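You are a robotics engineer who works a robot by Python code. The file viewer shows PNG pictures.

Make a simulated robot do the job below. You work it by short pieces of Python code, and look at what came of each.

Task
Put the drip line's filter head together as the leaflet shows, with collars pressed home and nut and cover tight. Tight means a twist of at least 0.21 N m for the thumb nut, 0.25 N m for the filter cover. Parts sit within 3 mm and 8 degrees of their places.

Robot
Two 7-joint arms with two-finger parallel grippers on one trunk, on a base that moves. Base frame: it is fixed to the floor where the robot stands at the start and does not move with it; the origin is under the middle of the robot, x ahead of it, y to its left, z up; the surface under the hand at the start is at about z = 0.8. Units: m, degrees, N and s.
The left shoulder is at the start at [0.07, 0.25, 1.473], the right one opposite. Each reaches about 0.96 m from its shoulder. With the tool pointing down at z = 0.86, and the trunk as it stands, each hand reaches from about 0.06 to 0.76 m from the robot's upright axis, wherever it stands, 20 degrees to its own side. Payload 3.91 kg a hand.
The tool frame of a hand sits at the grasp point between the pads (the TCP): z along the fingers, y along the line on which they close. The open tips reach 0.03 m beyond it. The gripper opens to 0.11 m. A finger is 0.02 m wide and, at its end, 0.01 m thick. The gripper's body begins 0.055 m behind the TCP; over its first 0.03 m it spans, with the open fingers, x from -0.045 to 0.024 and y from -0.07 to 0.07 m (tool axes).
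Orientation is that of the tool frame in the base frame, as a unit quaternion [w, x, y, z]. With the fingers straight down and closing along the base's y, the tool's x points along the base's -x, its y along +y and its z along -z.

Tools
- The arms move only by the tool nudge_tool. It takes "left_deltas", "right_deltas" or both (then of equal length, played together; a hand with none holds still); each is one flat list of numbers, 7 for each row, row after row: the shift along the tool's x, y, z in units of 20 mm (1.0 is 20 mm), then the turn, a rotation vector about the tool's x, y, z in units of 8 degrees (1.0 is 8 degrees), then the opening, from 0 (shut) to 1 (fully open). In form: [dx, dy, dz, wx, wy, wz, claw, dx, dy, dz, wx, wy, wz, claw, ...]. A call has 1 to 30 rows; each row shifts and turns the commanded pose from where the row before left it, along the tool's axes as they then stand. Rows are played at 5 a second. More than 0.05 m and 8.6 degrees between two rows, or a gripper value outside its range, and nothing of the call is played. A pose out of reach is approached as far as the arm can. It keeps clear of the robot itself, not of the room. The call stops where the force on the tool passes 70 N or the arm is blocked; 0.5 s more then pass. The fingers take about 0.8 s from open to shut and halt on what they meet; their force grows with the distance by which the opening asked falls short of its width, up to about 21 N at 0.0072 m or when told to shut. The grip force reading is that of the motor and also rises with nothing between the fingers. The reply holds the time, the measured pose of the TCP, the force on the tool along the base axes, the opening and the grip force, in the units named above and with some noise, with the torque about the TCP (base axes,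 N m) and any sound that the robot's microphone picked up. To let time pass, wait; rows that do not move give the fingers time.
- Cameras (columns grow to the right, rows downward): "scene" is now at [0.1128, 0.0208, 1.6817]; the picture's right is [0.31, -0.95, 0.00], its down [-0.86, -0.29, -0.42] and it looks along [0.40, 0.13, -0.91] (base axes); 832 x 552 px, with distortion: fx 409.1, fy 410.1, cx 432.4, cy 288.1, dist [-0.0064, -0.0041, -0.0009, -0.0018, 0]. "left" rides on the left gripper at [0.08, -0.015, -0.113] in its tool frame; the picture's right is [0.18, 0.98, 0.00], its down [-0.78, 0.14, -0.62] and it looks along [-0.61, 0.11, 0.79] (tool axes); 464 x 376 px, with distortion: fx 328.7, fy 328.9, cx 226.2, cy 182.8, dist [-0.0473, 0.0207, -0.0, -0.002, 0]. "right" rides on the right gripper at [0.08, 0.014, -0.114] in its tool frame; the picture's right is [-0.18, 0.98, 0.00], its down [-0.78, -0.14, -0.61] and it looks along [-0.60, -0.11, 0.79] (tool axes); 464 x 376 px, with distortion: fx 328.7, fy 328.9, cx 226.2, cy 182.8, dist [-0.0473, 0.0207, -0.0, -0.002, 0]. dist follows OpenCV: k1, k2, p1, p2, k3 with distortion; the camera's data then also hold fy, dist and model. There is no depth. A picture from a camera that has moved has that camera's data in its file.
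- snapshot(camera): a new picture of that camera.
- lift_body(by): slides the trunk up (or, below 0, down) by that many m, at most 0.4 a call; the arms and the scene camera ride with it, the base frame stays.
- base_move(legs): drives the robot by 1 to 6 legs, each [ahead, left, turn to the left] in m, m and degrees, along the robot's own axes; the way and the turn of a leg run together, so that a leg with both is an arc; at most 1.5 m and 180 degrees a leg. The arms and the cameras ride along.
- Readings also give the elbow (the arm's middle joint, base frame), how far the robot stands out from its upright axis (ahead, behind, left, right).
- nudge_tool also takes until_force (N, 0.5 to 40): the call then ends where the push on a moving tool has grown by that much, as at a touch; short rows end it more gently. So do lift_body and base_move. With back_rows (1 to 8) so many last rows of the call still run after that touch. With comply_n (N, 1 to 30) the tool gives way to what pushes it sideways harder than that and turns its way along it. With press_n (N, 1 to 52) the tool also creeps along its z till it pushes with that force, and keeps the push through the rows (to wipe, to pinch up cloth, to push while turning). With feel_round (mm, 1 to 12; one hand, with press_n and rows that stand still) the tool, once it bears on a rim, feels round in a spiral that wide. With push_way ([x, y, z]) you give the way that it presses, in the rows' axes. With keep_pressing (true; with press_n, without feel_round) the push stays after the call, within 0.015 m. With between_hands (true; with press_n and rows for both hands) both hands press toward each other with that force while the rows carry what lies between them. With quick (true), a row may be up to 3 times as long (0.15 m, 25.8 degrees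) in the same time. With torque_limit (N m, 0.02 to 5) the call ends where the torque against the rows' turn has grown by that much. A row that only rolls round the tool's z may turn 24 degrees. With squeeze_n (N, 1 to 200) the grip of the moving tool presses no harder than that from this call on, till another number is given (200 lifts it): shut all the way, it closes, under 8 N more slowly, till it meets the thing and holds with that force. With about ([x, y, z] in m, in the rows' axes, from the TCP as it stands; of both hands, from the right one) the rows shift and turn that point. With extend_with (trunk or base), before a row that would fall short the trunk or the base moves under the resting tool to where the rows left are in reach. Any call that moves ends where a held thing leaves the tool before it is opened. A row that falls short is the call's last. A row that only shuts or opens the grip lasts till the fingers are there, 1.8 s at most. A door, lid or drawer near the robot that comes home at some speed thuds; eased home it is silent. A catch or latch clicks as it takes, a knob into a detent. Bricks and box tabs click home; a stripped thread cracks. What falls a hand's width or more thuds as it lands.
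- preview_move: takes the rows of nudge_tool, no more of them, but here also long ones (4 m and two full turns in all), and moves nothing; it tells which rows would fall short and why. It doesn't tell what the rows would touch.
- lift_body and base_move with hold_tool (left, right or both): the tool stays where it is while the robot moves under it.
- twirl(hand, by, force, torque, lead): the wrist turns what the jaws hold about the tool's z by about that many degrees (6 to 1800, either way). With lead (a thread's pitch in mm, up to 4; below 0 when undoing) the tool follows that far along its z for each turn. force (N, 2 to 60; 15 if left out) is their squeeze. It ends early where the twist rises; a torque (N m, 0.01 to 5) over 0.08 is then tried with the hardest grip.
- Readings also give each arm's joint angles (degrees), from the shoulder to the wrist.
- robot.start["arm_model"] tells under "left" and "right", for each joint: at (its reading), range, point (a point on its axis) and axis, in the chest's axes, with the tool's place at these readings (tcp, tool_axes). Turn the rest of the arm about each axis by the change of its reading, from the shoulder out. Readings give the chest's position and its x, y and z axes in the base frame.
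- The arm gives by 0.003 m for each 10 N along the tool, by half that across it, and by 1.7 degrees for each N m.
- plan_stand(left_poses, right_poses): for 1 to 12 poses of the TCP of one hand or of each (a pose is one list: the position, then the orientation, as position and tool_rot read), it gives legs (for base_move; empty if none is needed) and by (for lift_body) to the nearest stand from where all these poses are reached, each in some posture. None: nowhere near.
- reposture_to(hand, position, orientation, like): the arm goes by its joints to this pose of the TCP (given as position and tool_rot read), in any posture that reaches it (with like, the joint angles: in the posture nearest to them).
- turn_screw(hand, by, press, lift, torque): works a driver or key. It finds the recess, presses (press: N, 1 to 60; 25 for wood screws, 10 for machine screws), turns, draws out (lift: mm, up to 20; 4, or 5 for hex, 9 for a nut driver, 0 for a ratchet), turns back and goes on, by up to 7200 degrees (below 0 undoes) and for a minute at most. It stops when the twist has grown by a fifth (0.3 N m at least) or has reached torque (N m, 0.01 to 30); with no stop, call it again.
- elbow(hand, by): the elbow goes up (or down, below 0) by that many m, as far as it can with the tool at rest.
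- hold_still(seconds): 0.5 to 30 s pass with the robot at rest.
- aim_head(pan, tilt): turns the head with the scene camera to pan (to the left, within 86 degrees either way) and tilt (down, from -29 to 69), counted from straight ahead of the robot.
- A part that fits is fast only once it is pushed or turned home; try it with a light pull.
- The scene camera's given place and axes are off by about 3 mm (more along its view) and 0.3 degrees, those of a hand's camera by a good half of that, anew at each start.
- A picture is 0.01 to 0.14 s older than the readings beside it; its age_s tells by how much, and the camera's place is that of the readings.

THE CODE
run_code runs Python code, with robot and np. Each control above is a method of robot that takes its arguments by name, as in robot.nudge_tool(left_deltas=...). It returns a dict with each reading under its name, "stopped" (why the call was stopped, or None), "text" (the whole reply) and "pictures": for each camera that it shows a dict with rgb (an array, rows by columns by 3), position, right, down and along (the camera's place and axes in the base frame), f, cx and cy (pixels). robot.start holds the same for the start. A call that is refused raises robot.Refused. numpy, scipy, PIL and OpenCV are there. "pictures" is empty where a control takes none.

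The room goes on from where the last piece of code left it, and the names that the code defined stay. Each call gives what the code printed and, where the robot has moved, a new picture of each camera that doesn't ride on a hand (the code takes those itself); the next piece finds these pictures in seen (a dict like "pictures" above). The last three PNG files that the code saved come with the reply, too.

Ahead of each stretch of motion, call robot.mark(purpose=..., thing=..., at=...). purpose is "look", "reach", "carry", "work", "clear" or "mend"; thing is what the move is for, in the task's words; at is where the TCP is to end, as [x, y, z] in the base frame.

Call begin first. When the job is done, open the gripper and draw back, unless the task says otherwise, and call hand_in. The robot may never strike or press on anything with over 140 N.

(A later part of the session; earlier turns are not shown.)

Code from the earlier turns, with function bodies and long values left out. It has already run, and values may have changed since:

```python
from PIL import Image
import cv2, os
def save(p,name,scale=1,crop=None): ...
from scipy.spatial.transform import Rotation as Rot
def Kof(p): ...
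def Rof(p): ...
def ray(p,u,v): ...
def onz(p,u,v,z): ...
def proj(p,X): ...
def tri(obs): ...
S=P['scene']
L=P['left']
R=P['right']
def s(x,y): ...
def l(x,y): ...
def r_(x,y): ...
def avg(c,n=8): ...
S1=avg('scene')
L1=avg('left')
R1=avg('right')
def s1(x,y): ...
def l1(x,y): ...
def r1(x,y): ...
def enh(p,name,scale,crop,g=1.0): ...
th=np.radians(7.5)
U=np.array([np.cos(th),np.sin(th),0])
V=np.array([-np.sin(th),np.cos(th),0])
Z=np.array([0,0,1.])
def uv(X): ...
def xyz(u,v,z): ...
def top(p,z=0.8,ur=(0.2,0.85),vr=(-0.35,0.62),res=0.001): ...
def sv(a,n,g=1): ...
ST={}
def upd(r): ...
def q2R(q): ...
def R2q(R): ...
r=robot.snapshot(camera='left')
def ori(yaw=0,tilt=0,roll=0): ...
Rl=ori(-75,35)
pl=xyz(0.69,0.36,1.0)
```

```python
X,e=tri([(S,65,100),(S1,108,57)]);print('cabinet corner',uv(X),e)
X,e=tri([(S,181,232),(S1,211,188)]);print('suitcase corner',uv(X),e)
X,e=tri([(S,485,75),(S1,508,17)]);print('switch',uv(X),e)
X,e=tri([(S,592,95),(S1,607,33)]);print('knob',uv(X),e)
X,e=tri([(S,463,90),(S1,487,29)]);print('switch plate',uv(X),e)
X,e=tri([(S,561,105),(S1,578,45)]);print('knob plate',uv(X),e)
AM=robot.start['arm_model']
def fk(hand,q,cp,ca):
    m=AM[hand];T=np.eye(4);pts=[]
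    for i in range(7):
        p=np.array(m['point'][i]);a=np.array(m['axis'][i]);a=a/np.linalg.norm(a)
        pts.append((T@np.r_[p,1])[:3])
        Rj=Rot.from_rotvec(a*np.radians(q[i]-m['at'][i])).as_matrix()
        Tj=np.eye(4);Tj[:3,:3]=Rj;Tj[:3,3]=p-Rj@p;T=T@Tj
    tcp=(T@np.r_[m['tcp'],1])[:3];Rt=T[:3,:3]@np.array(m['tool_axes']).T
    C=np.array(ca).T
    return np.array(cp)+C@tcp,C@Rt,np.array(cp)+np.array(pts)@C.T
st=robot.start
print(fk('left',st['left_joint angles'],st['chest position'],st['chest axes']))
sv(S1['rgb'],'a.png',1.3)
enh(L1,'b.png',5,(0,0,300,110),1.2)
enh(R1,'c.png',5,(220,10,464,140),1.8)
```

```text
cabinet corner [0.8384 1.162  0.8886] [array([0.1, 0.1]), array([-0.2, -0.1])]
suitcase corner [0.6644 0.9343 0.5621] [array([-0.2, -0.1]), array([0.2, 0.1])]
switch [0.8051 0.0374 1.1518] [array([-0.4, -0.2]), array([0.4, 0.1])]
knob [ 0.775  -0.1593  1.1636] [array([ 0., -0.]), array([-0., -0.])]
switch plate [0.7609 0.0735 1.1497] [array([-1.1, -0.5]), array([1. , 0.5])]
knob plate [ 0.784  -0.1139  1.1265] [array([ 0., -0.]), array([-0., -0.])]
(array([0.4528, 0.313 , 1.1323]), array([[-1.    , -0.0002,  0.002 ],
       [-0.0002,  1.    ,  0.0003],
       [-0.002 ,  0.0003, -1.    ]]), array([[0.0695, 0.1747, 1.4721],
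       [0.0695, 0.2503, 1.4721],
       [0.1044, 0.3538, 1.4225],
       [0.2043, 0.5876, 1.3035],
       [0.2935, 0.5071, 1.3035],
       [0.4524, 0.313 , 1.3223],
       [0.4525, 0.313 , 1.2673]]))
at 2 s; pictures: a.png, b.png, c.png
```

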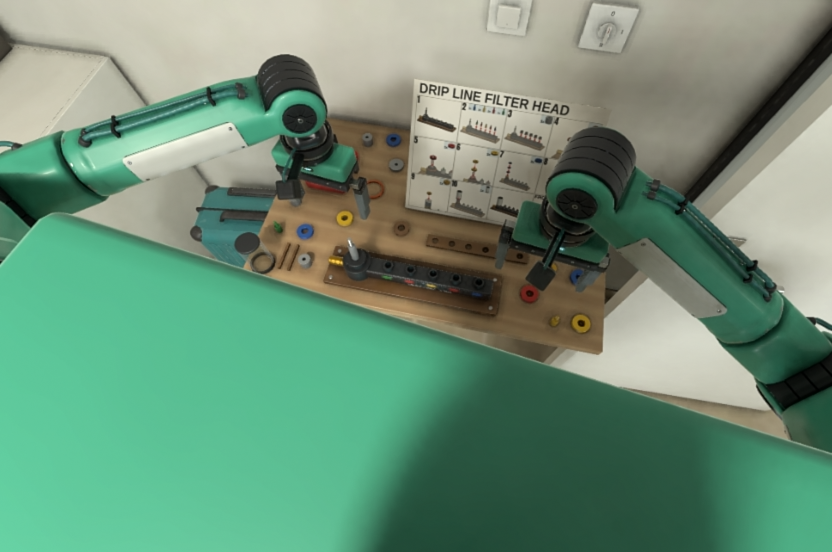

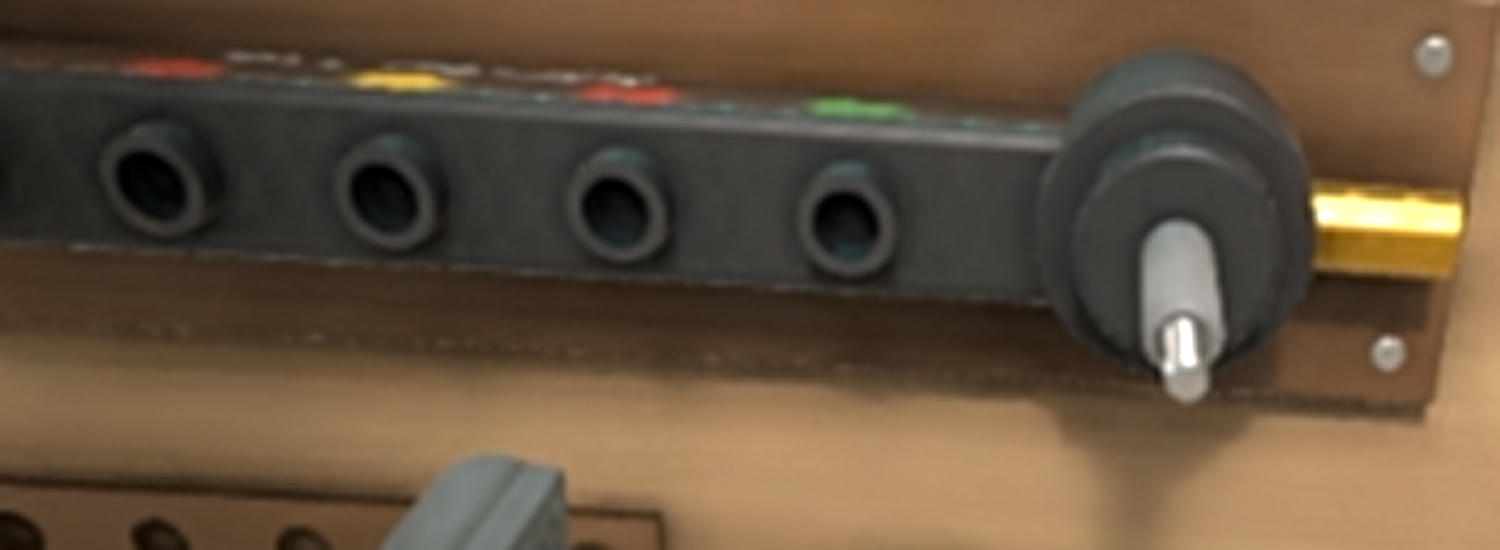

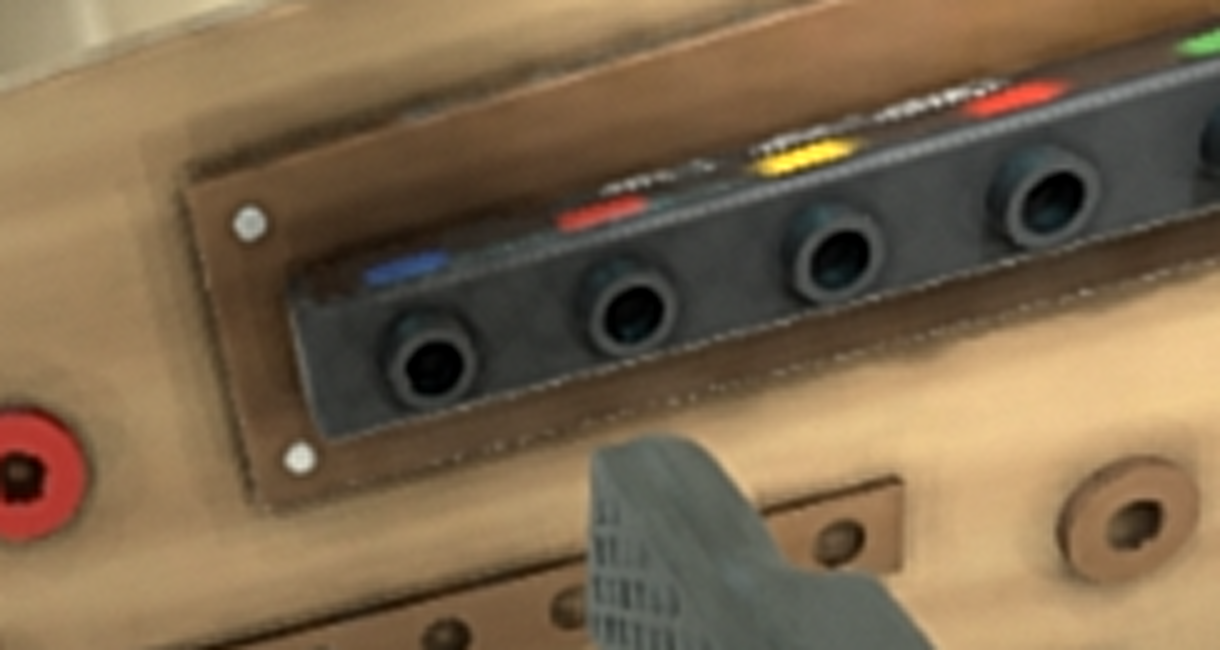

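```python
def pose(h): return np.array(ST[h+'_position'],float),q2R(ST[h+'_tool_rot'])
CL={'left':1.0,'right':1.0}
def dense(p0,R0,c0,wps,blend=0.05):
    "polyline through waypoints (p,R,claw) with rounded corners; returns dense samples"
    W=[(np.array(p0),R0,c0)]
    for w in wps:
        p=np.array(w[0],float); R=w[1] if len(w)>1 and w[1] is not None else W[-1][1]; c=w[2] if len(w)>2 and w[2] is not None else W[-1][2]
        W.append((p,R,c))
    def lerp(a,b,t):
        return (a[0]+(b[0]-a[0])*t, a[1]@Rot.from_rotvec(Rot.from_matrix(a[1].T@b[1]).as_rotvec()*t).as_matrix(), a[2]+(b[2]-a[2])*t)
    out=[W[0]];cur=W[0]
    for i in range(1,len(W)):
        if i<len(W)-1:
            l0=np.linalg.norm(W[i][0]-W[i-1][0]);l1=np.linalg.norm(W[i+1][0]-W[i][0])
            b=min(blend,0.45*l0,0.45*l1)
            A=lerp(W[i],W[i-1],b/max(l0,1e-9));B=lerp(W[i],W[i+1],b/max(l1,1e-9))
            out+=[lerp(cur,A,t) for t in np.linspace(0,1,41)[1:]]
            out+=[lerp(lerp(A,W[i],t),lerp(W[i],B,t),t) for t in np.linspace(0,1,21)[1:]]
            cur=B
        else: out+=[lerp(cur,W[i],t) for t in np.linspace(0,1,41)[1:]]
    return out,lerp
def plan(h,wps,step=0.042,rot=7.8,n=None,blend=0.05,start=None,ease=True):
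    p0,R0=pose(h) if start is None else start
    D,lerp=dense(p0,R0,CL[h],wps,blend)
    cost=np.r_[0,np.cumsum([max(np.linalg.norm(b[0]-a[0])/step,np.degrees(Rot.from_matrix(a[1].T@b[1]).magnitude())/rot,1e-7) for a,b in zip(D,D[1:])])]
    T=cost[-1]
    def wts(n):
        w=np.ones(n)
        if ease and n>=3: w[0]=0.55;w[-1]=0.4
        if ease and n>=6: w[-2]=0.75
        return w
    if n is None:
        n=1
        while wts(n).sum()<T: n+=1
    w=wts(n); s=np.cumsum(w)/w.sum()*T
    poses=[]
    for x in s:
        i=min(max(np.searchsorted(cost,x),1),len(D)-1); t=np.clip((x-cost[i-1])/(cost[i]-cost[i-1]),0,1)
        poses.append(lerp(D[i-1],D[i],t))
    return rows_of(p0,R0,poses),poses
def rows_of(p,R,poses):
    rows=[]
    for q,Q,c in poses:
        rows.append(list(R.T@(q-p)/0.02)+list(np.degrees(Rot.from_matrix(R.T@Q).as_rotvec())/8)+[float(np.clip(c,0,1))]);p,R=q,Q
    return rows
def flat(rows): return [float(x) for r in rows for x in r]
def brief(r,hs=('left','right')):
    s='t=%.1f stopped=%s'%(r.get('time_s',-1),r['stopped'])
    for h in hs:
        p,R=pose(h)
        s+='\n %s uvz=%s tilt=%.1f F=%s T=%s w=%.4f g=%.1f q=%s'%(h,uv(p),np.degrees(np.arccos(np.clip(-R[2,2],-1,1))),r[h+'_wrist_force'],r[h+'_ft_torque'],r[h+'_gripper_width'],r[h+'_finger_force'],r[h+'_joint angles'])
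    known=[k for k in st.keys()]
    for ln in r['text'].split('\n'):
        if not any(ln.startswith(k+':') for k in known): s+='\n  | '+ln
    print(s)
def play(h,rows,quiet=False,**kw):
    for i in range(0,len(rows),30):
        r=upd(robot.nudge_tool(**{h+'_deltas':flat(rows[i:i+30])},**kw))
        CL[h]=rows[min(i+30,len(rows))-1][6]
        if r['stopped']: break
    if not quiet: brief(r,(h,))
    return r
def go(h,wps,step=0.042,rot=7.8,n=None,blend=0.05,hold=0,ease=True,quiet=False,**kw):
    rows,_=plan(h,wps,step,rot,n,blend,ease=ease)
    rows+=[[0]*6+[rows[-1][6]]]*hold
    return play(h,rows,quiet,**kw)
def prev(h,wps,**kw):
    rows,_=plan(h,wps,**kw); print(len(rows),'rows:',robot.preview_move(**{h+'_deltas':flat(rows[:30])})['text'])
robot.mark(purpose="look",thing="the missing drippers and collar behind the leaflet",at=list(map(float,pl)))
r=upd(robot.base_move(legs=[[0.15,0.125,7.5]])); print(r['text'])
prev('left',[(pl,Rl,0.9)])
S2=avg('scene');L2=avg('left');R2=avg('right')
sv(cv2.resize(L2['rgb'],None,fx=2,fy=2,interpolation=cv2.INTER_CUBIC),'l.png')
sv(cv2.resize(R2['rgb'],None,fx=2,fy=2,interpolation=cv2.INTER_CUBIC),'r.png',1.4)
```

```text
time_s: 4.4
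left_position: [0.368, 0.5058, 1.1327]
left_tool_rot: [-0.001, -0.066, 0.998, -0.001]
left_wrist_force: [-0.8, 0.1, 0.5]
left_ft_torque: [0.0, 0.01, -0.01]
left_gripper_width: 0.1098
left_finger_force: 0.0
left_joint angles: [35.2, 59.6, -49.4, 120.8, 64.0, -94.2, 50.7]
left_elbow: [0.0837, 0.7433, 1.3043]
right_position: [0.3806, 0.1457, 1.1627]
right_tool_rot: [-0.001, -0.066, 0.998, -0.001]
right_wrist_force: [-0.8, -0.2, 0.5]
right_ft_torque: [0.04, 0.03, 0.02]
right_gripper_width: 0.1099
right_finger_force: 0.1
right_joint angles: [43.8, 20.9, -61.4, 120.0, 53.9, -115.4, 79.5]
right_elbow: [0.3459, -0.1954, 1.2056]
trunk travel left (down, up): [-0.908, 0.032]
robot x, y, heading: [-0.0419, 0.133, 7.5]
stands out: [0.512, 0.29, 0.673, 0.452]
chest position: [-0.0379, 0.1359, 1.4726]
chest axes: [[0.9912, 0.1322, -0.0031], [-0.1322, 0.9912, -0.0011], [0.0029, 0.0015, 1.0]]
head pan, tilt: [18.3, 65.1]
12 rows: every row is in reach
at 4 s; pictures: scene, l.png, r.png
```

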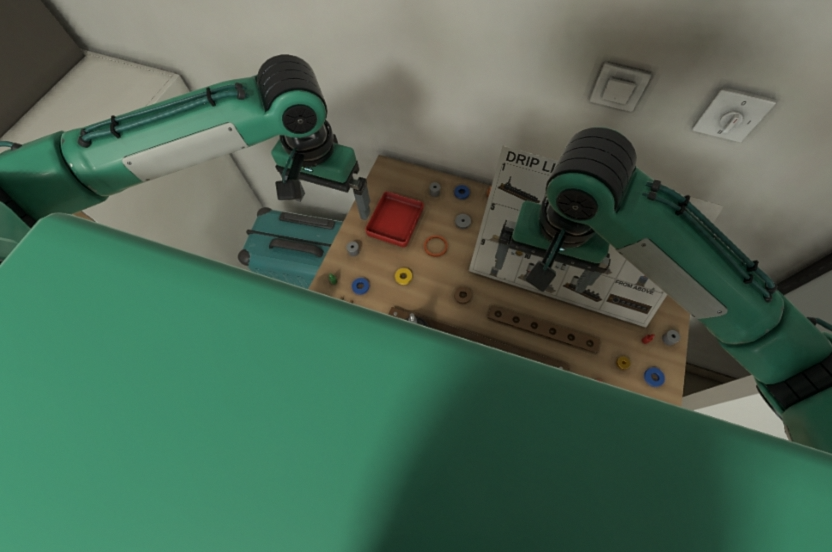

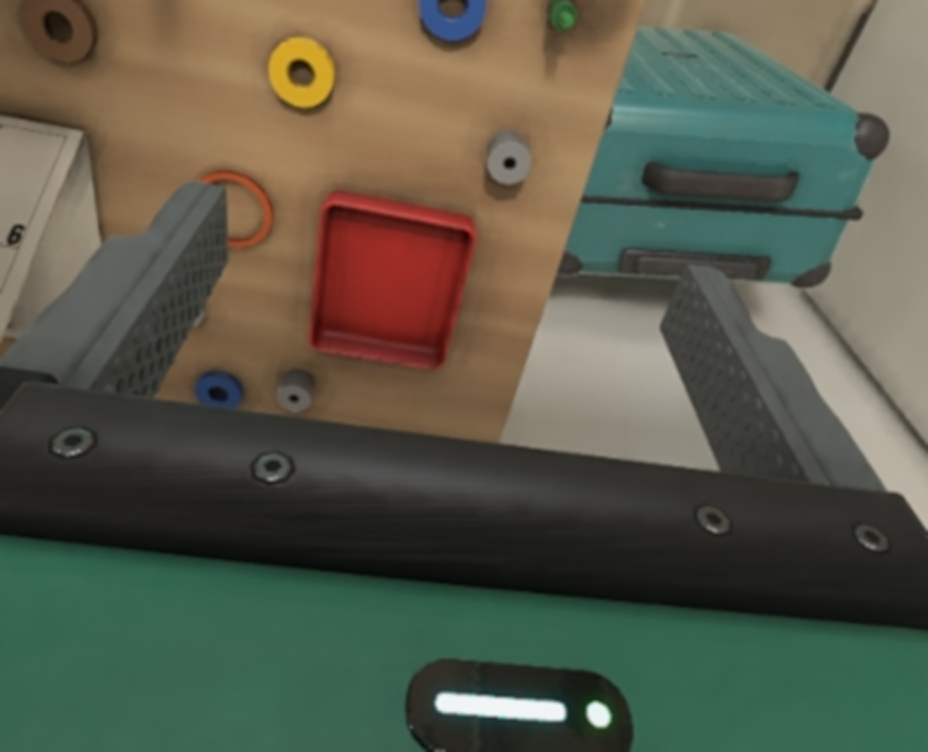

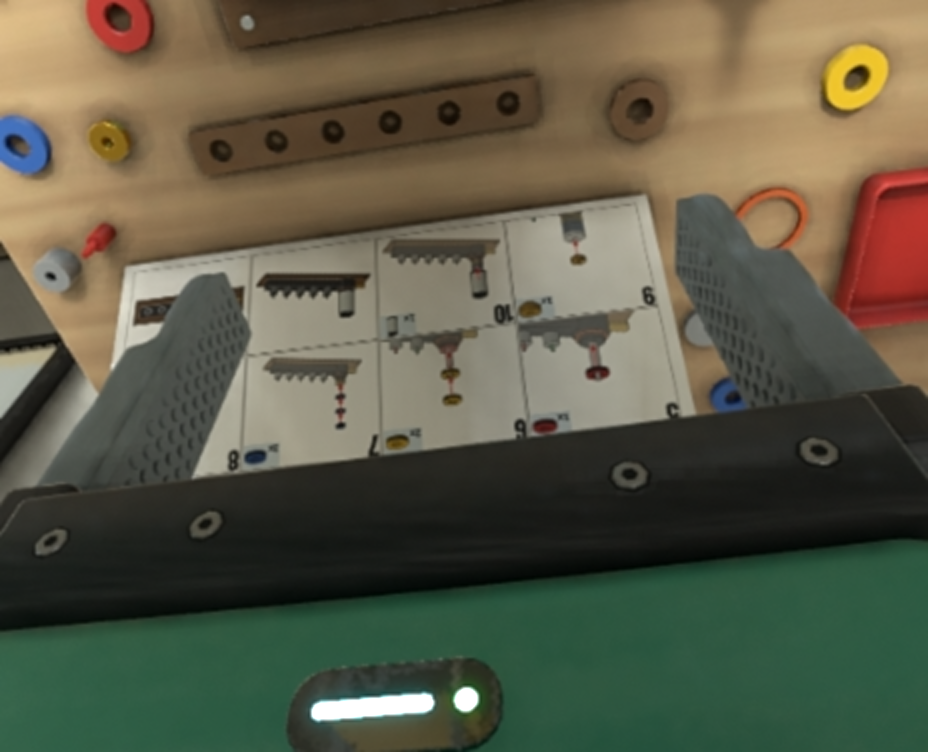

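```python
Rl=ori(-84,33); pl=xyz(0.705,0.38,1.0)
prev('left',[(pl,Rl,1.0)])
robot.mark(purpose="look",thing="the missing drippers and collar behind the leaflet",at=list(map(float,pl)))
r=go('left',[(pl,Rl,1.0)],until_force=None) if False else go('left',[(pl,Rl,1.0)])
L3=avg('left')
def big(p,n,s=2.5,g=1.0,crop=None,rot=False):
    a=np.asarray(p['rgb'],np.float32)
    if crop: a=a[crop[1]:crop[3],crop[0]:crop[2]]
    a=cv2.resize(a,None,fx=s,fy=s,interpolation=cv2.INTER_CUBIC)
    if rot: a=a[::-1,::-1]
    sv(a,n,g)
big(L3,'l.png',3,1.3,(0,0,464,270))
print(uv(L3['position']))
```

```text
13 rows: every row is in reach
t=8.1 stopped=None
 left uvz=[0.706  0.3794 0.9998] tilt=32.9 F=[0.7, 0.5, 0.0] T=[0.01, 0.01, 0.03] w=0.1098 g=0.2 q=[50.1, 25.3, -50.4, 46.9, 84.3, -70.3, -80.5]
  | left joints allow a turn about the tool's z of: [90.0, -250.0]
[0.6772 0.5058 1.0522]
at 8 s; pictures: scene, l.png
```

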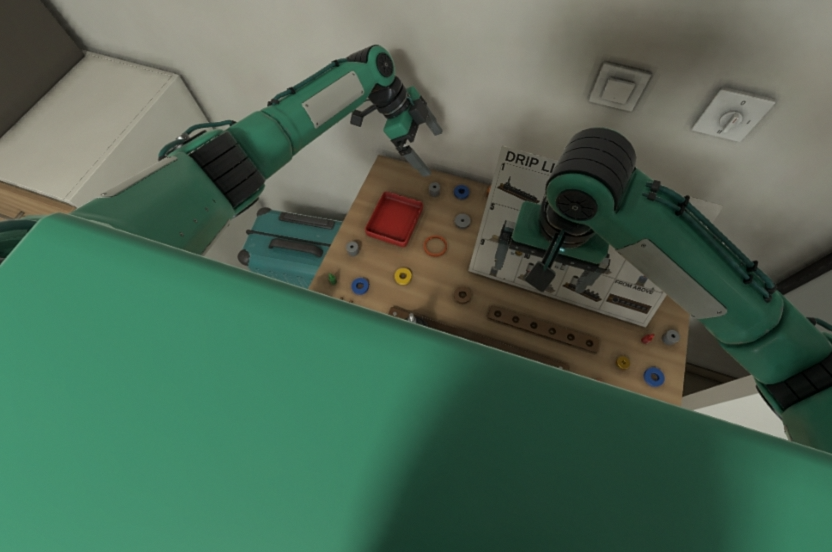

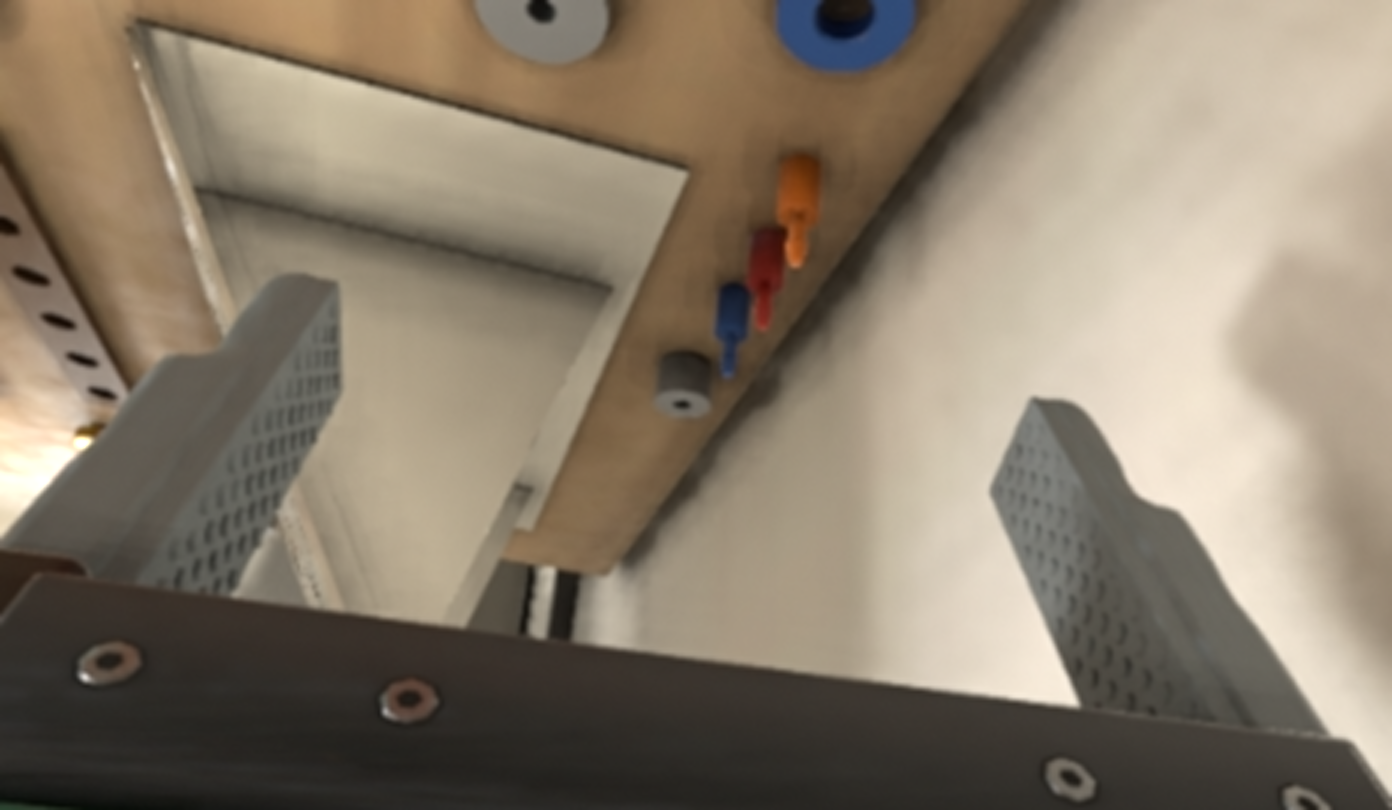

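```python
def l3(x,y): return (x/3-1/3,y/3-1/3)
for n,(x,y,z) in dict(orange=(798,168,.8),red=(769,238,.8),blue=(733,293,.8),collar=(685,366,.8),collartop=(683,404,.823),footBL=(688,171,.803),footFL=(138,22,.803),footBR=(533,528,.803),g1back=(611,289,.803),g1front=(200,190,.803),g2back=(530,487,.803),tblcorner=(610,571,.8),tbledge=(1025,5,.8),bluedisc=(845,12,.808),plate=(541,8,.808)).items():
    print(n,uv(onz(L3,*l3(x,y),z)))
print('orange tip',[ (uv(a[0]),a[1]) for a in [tri([(L3,*l3(795,264)),l(413,406)])]])
enh(L3,'a.png',8,(150,40,300,200),1.3)
enh(L3,'b.png',5,(20,0,240,220),1.3)
```

```text
orange [0.7688 0.2314 0.8   ]
red [0.7724 0.1895 0.8   ]
blue [0.7705 0.1474 0.8   ]
collar [0.7671 0.0775 0.8   ]
collartop [0.7675 0.0805 0.823 ]
footBL [0.731  0.2187 0.803 ]
footFL [0.5437 0.2233 0.803 ]
footBR [ 0.7217 -0.1934  0.803 ]
g1back [0.7185 0.1337 0.803 ]
g1front [0.5473 0.1382 0.803 ]
g2back [ 0.7105 -0.1139  0.803 ]
tblcorner [ 0.7954 -0.274   0.8   ]
tbledge [0.8059 0.3194 0.8   ]
bluedisc [0.7554 0.3057 0.808 ]
plate [0.6702 0.2768 0.808 ]
orange tip [(array([0.7699, 0.2318, 0.8418]), [array([0. , 0.1]), array([-0., -0.])])]
at 8 s; pictures: a.png, b.png
```

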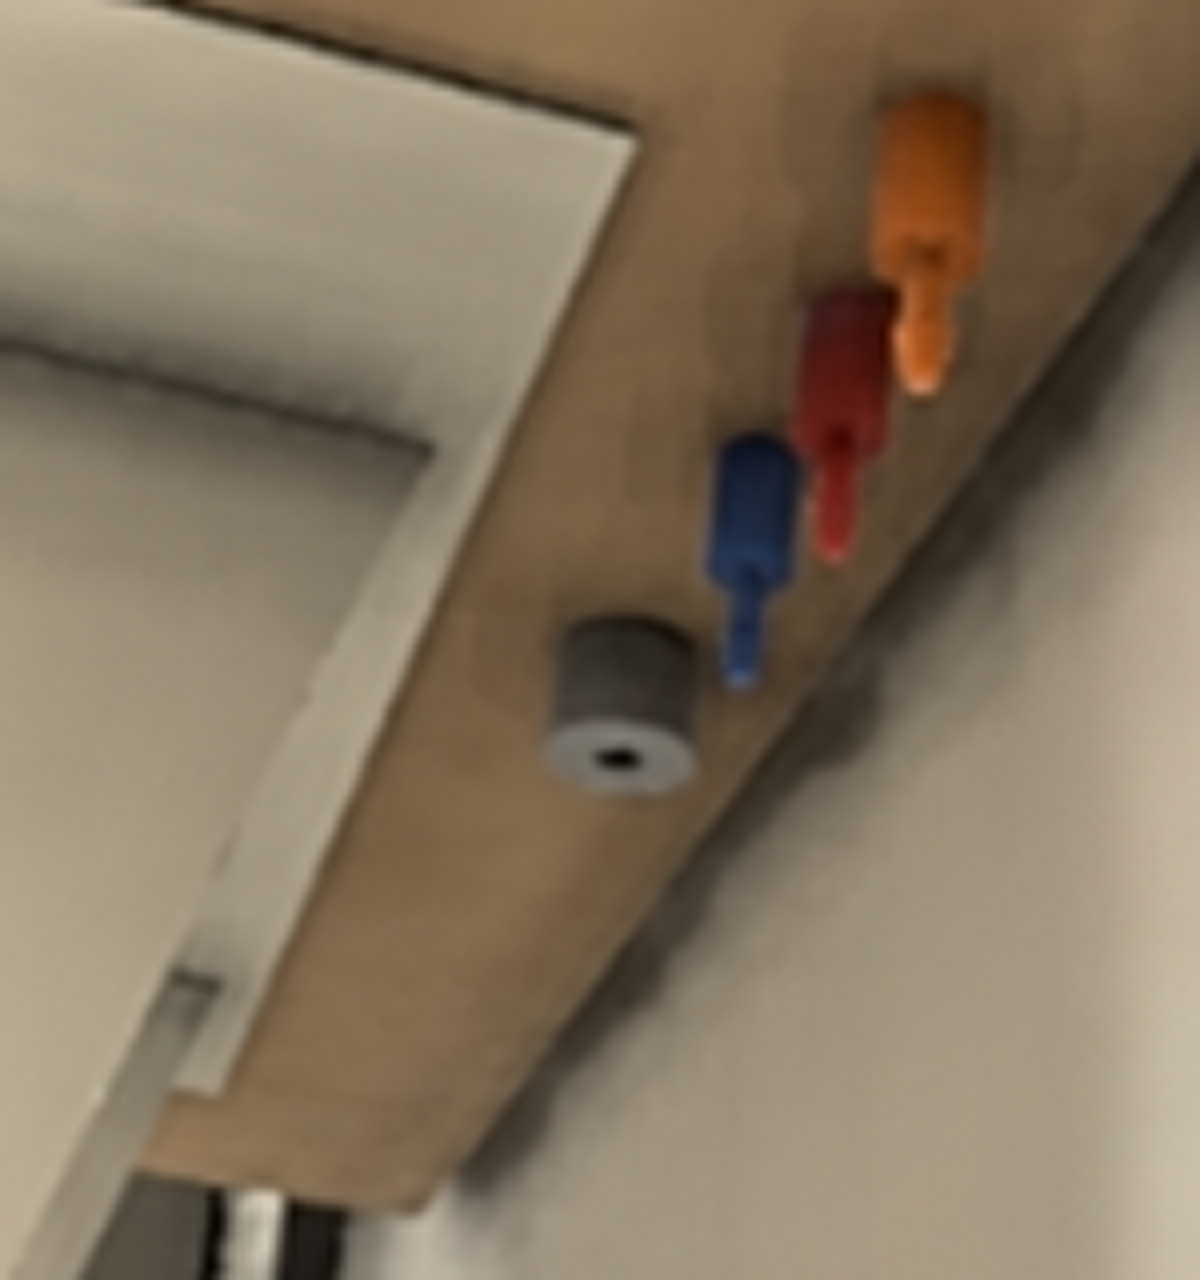

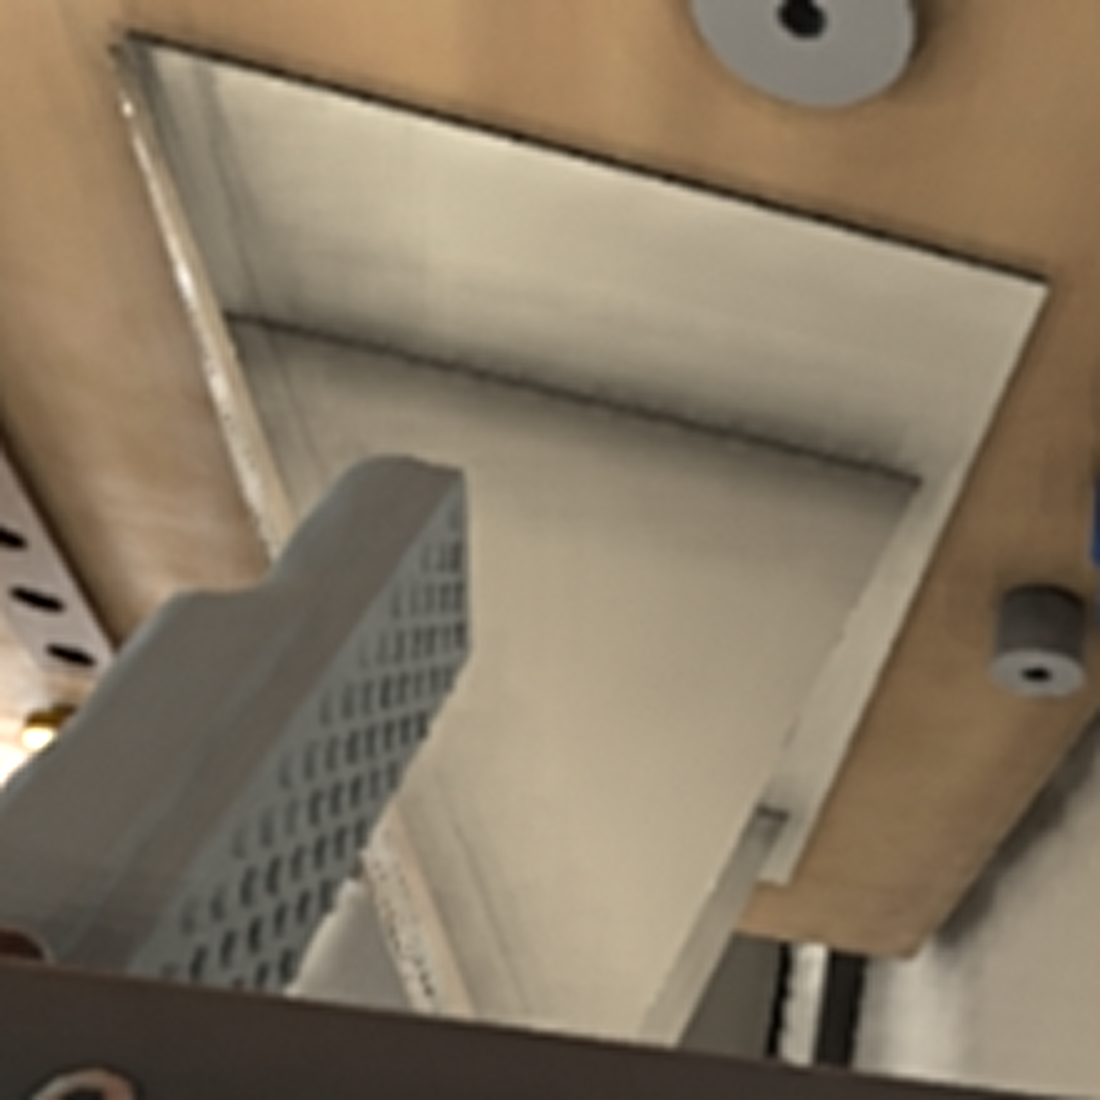

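```python
def onv(p,u_,v_,v0):
    d=ray(p,u_,v_);o=p['position'];return o+d*(v0-o@V)/(d@V)
for x,y in [(611,289),(560,385),(515,480),(445,622)]: print('gusset edge',uv(onv(L3,*l3(x,y),0.135)))
for x,y in [(530,487),(467,622)]: print('gusset2 edge',uv(onv(L3,*l3(x,y),-0.115)))
def crop(p,box,s,g=1.3):
    a=np.asarray(p['rgb'],np.float32)[box[1]:box[3],box[0]:box[2]]
    return cv2.resize(a,None,fx=s,fy=s,interpolation=cv2.INTER_CUBIC)*g
sv(np.vstack([crop(S,(450,35,650,125),6),crop(S2,(580,55,780,145),6)]),'a.png')
sv(crop(S1,(470,0,670,70),6),'b.png')
sv(crop(seen['scene'],(320,30,480,200),7),'c.png')
S3=avg('scene')
```

```text
gusset edge [0.7183 0.135  0.8039]
gusset edge [0.7027 0.135  0.8554]
gusset edge [0.6908 0.135  0.9013]
gusset edge [0.6737 0.135  0.9631]
gusset2 edge [ 0.7105 -0.115   0.8026]
gusset2 edge [ 0.6847 -0.115   0.9008]
at 8 s; pictures: a.png, b.png, c.png
```

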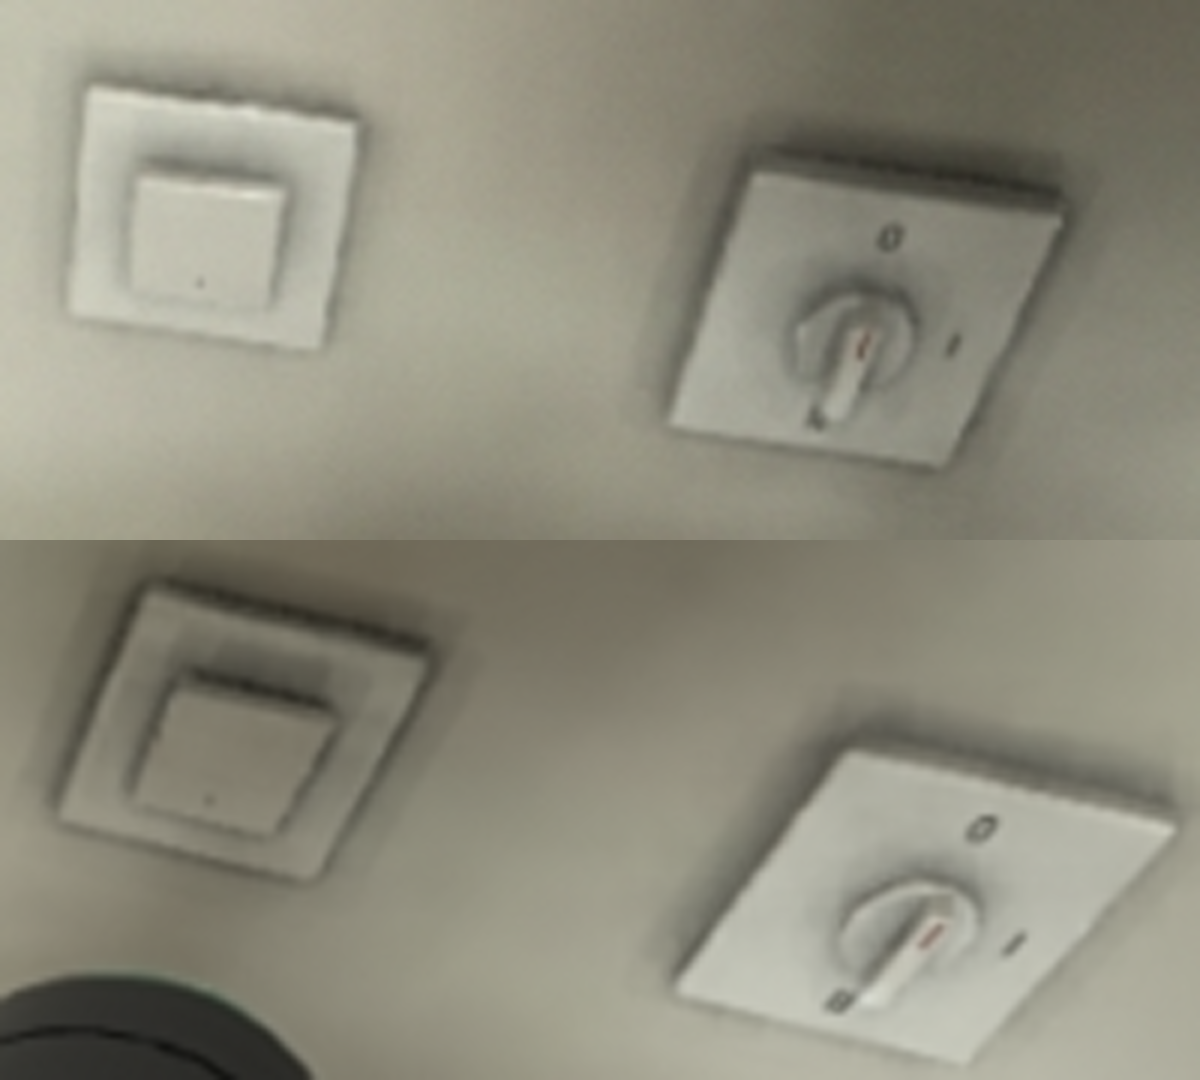

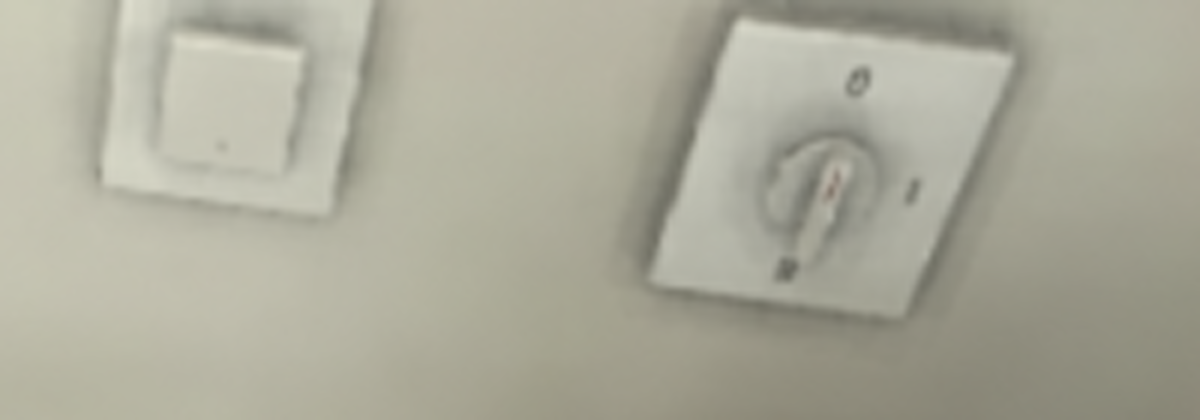

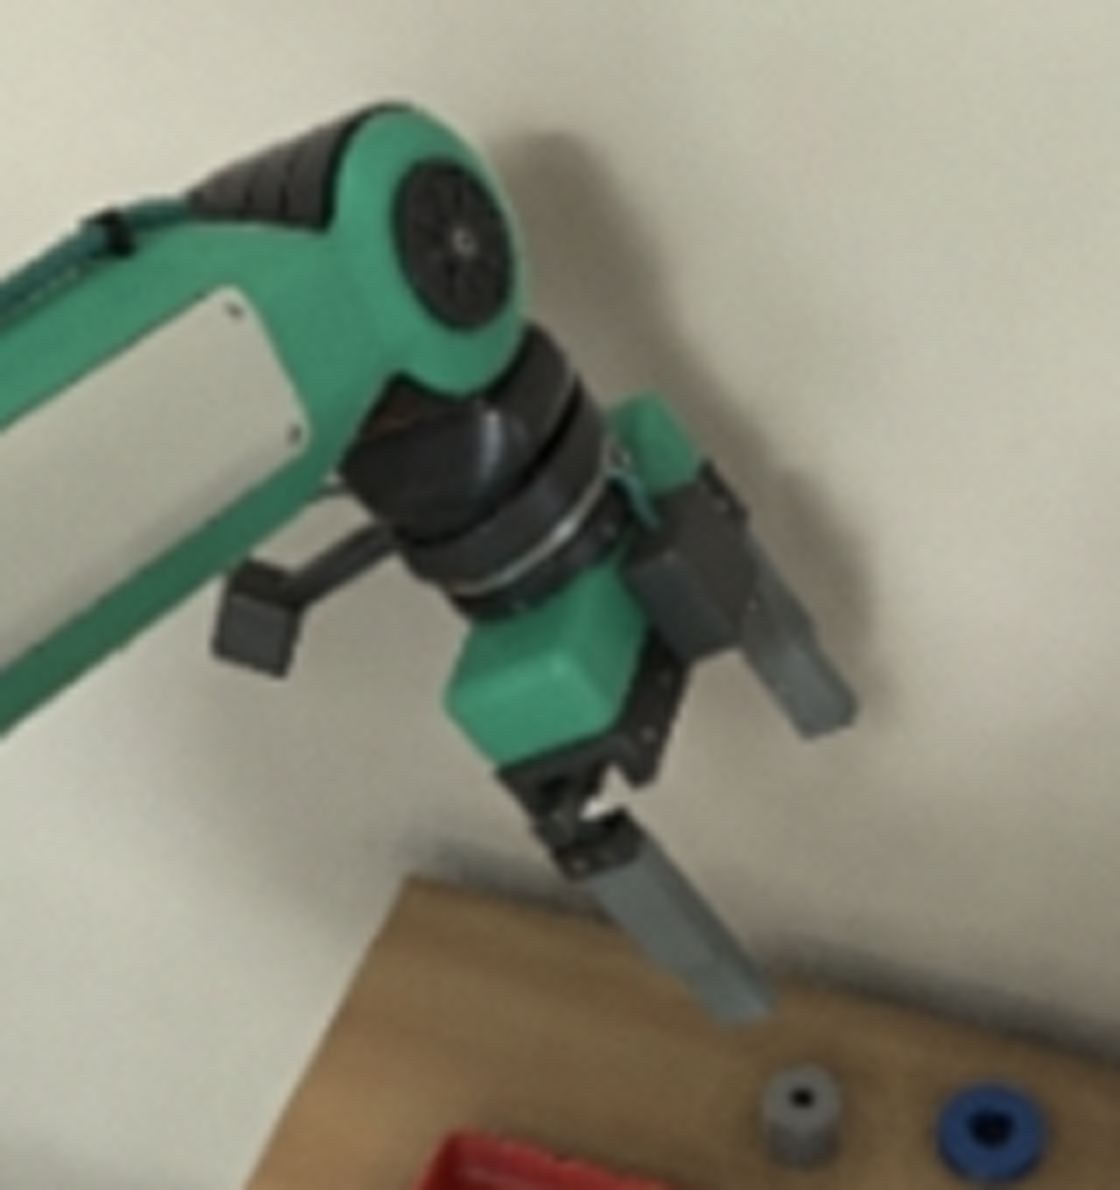

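```python
def cp(p,box,s,x,y): return (p,box[0]+(x+.5)/s-.5,box[1]+(y+.5)/s-.5)
bS=(450,35);bS2=(580,55);bS1=(470,0)
cs=dict(swTL=[(88,86),(150,588),None],swTR=[(358,124),(430,660),None],swBL=[(70,313),(58,816),(101,180)],swBR=[(324,348),(315,881),(333,216)],
 knTL=[(755,173),(848,751),(737,17)],knTR=[(1062,217),(1175,827),(1016,56)],knBL=[(669,422),(675,990),(648,281)],knBR=[(945,466),(966,1064),(905,317)])
for n,(a,b,c) in cs.items():
    o=[cp(S,bS,6,*a),cp(S2,bS2,6,b[0],b[1]-540)]+([cp(S1,bS1,6,*c)] if c else [])
    X,e=tri(o);print(n,uv(X),e)
```

```text
swTL [0.8066 0.0794 1.1974] [array([ 0. , -0.4]), array([-0.1,  0.4])]
swTR [ 0.8019 -0.0016  1.1986] [array([-0. ,  0.1]), array([ 0.1, -0.2])]
swBL [0.8013 0.0793 1.1226] [array([ 0. , -0.1]), array([ 0.2, -0.1]), array([-0.2,  0.2])]
swBR [ 0.8068 -0.0038  1.1171] [array([0. , 0.3]), array([ 0.2, -0.4]), array([-0.1,  0. ])]
knTL [ 0.7981 -0.1166  1.2023] [array([-0.1,  0. ]), array([ 0.4, -0.3]), array([-0.2,  0.3])]
knTR [ 0.7973 -0.2047  1.2019] [array([0.1, 0. ]), array([ 0.1, -0.1]), array([-0.2,  0. ])]
knBL [ 0.7964 -0.1164  1.1159] [array([-0. ,  0.2]), array([-0.2, -0. ]), array([ 0.2, -0.3])]
knBR [ 0.795  -0.2046  1.1155] [array([0.3, 0.1]), array([-0.,  0.]), array([-0.2, -0.1])]
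at 8 s; pictures: none, as the robot has not moved
```

```python
def boxpts(lo,hi): return np.array([[x,y,z] for x in (lo[0],hi[0]) for y in (lo[1],hi[1]) for z in (lo[2],hi[2])])
ED=[(0,1),(2,3),(4,5),(6,7),(0,2),(1,3),(4,6),(5,7),(0,4),(1,5),(2,6),(3,7)]
def gboxes(w,h='left'):
    s=-1 if h=='left' else 1
    B={}
    for k,sg in (('a',1),('b',-1)):
        def yy(a,b): return sorted([sg*(w/2+a),sg*(w/2+b)])
        y=yy(0,.010);B['tip'+k]=((-.01,y[0],0.0),(.01,y[1],.03))
        y=yy(0,.015);B['fin'+k]=((-.01,y[0],-.055),(.01,y[1],0.0))
    B['body']=((-.024,-.062,-.10),(.024,.062,-.055))
    B['motor']=((-.045,-.02,-.10),(-.024,.02,-.055))
    B['cam']=((.07,s*.015-.017,-.14),(.105,s*.015+.017,-.105))
    return B
def draw(p,box,s,items,g=1.3):
    a=np.ascontiguousarray(np.clip(crop(p,box,s,g),0,255).astype(np.uint8))
    for pts,edges,col in items:
        q=(proj(p,pts)-[box[0],box[1]]+.5)*s-.5
        for i,j in edges: cv2.line(a,tuple(np.round(q[i]).astype(int).tolist()),tuple(np.round(q[j]).astype(int).tolist()),col,1,cv2.LINE_AA)
    return a
def gitems(h,w):
    p,R_=pose(h)
    return [(boxpts(*b)@R_.T+p,ED,(255,255,0)) for b in gboxes(w,h).values()]
sv(draw(S3,(340,35,460,185),8,gitems('left',.11)),'a.png')
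sv(draw(S3,(485,120,655,305),6,gitems('right',.11)),'b.png')
sv(draw(L3,(0,0,464,376),2.5,gitems('left',.11)[:5]),'c.png')
```

```text
at 8 s; pictures: a.png, b.png, c.png
```

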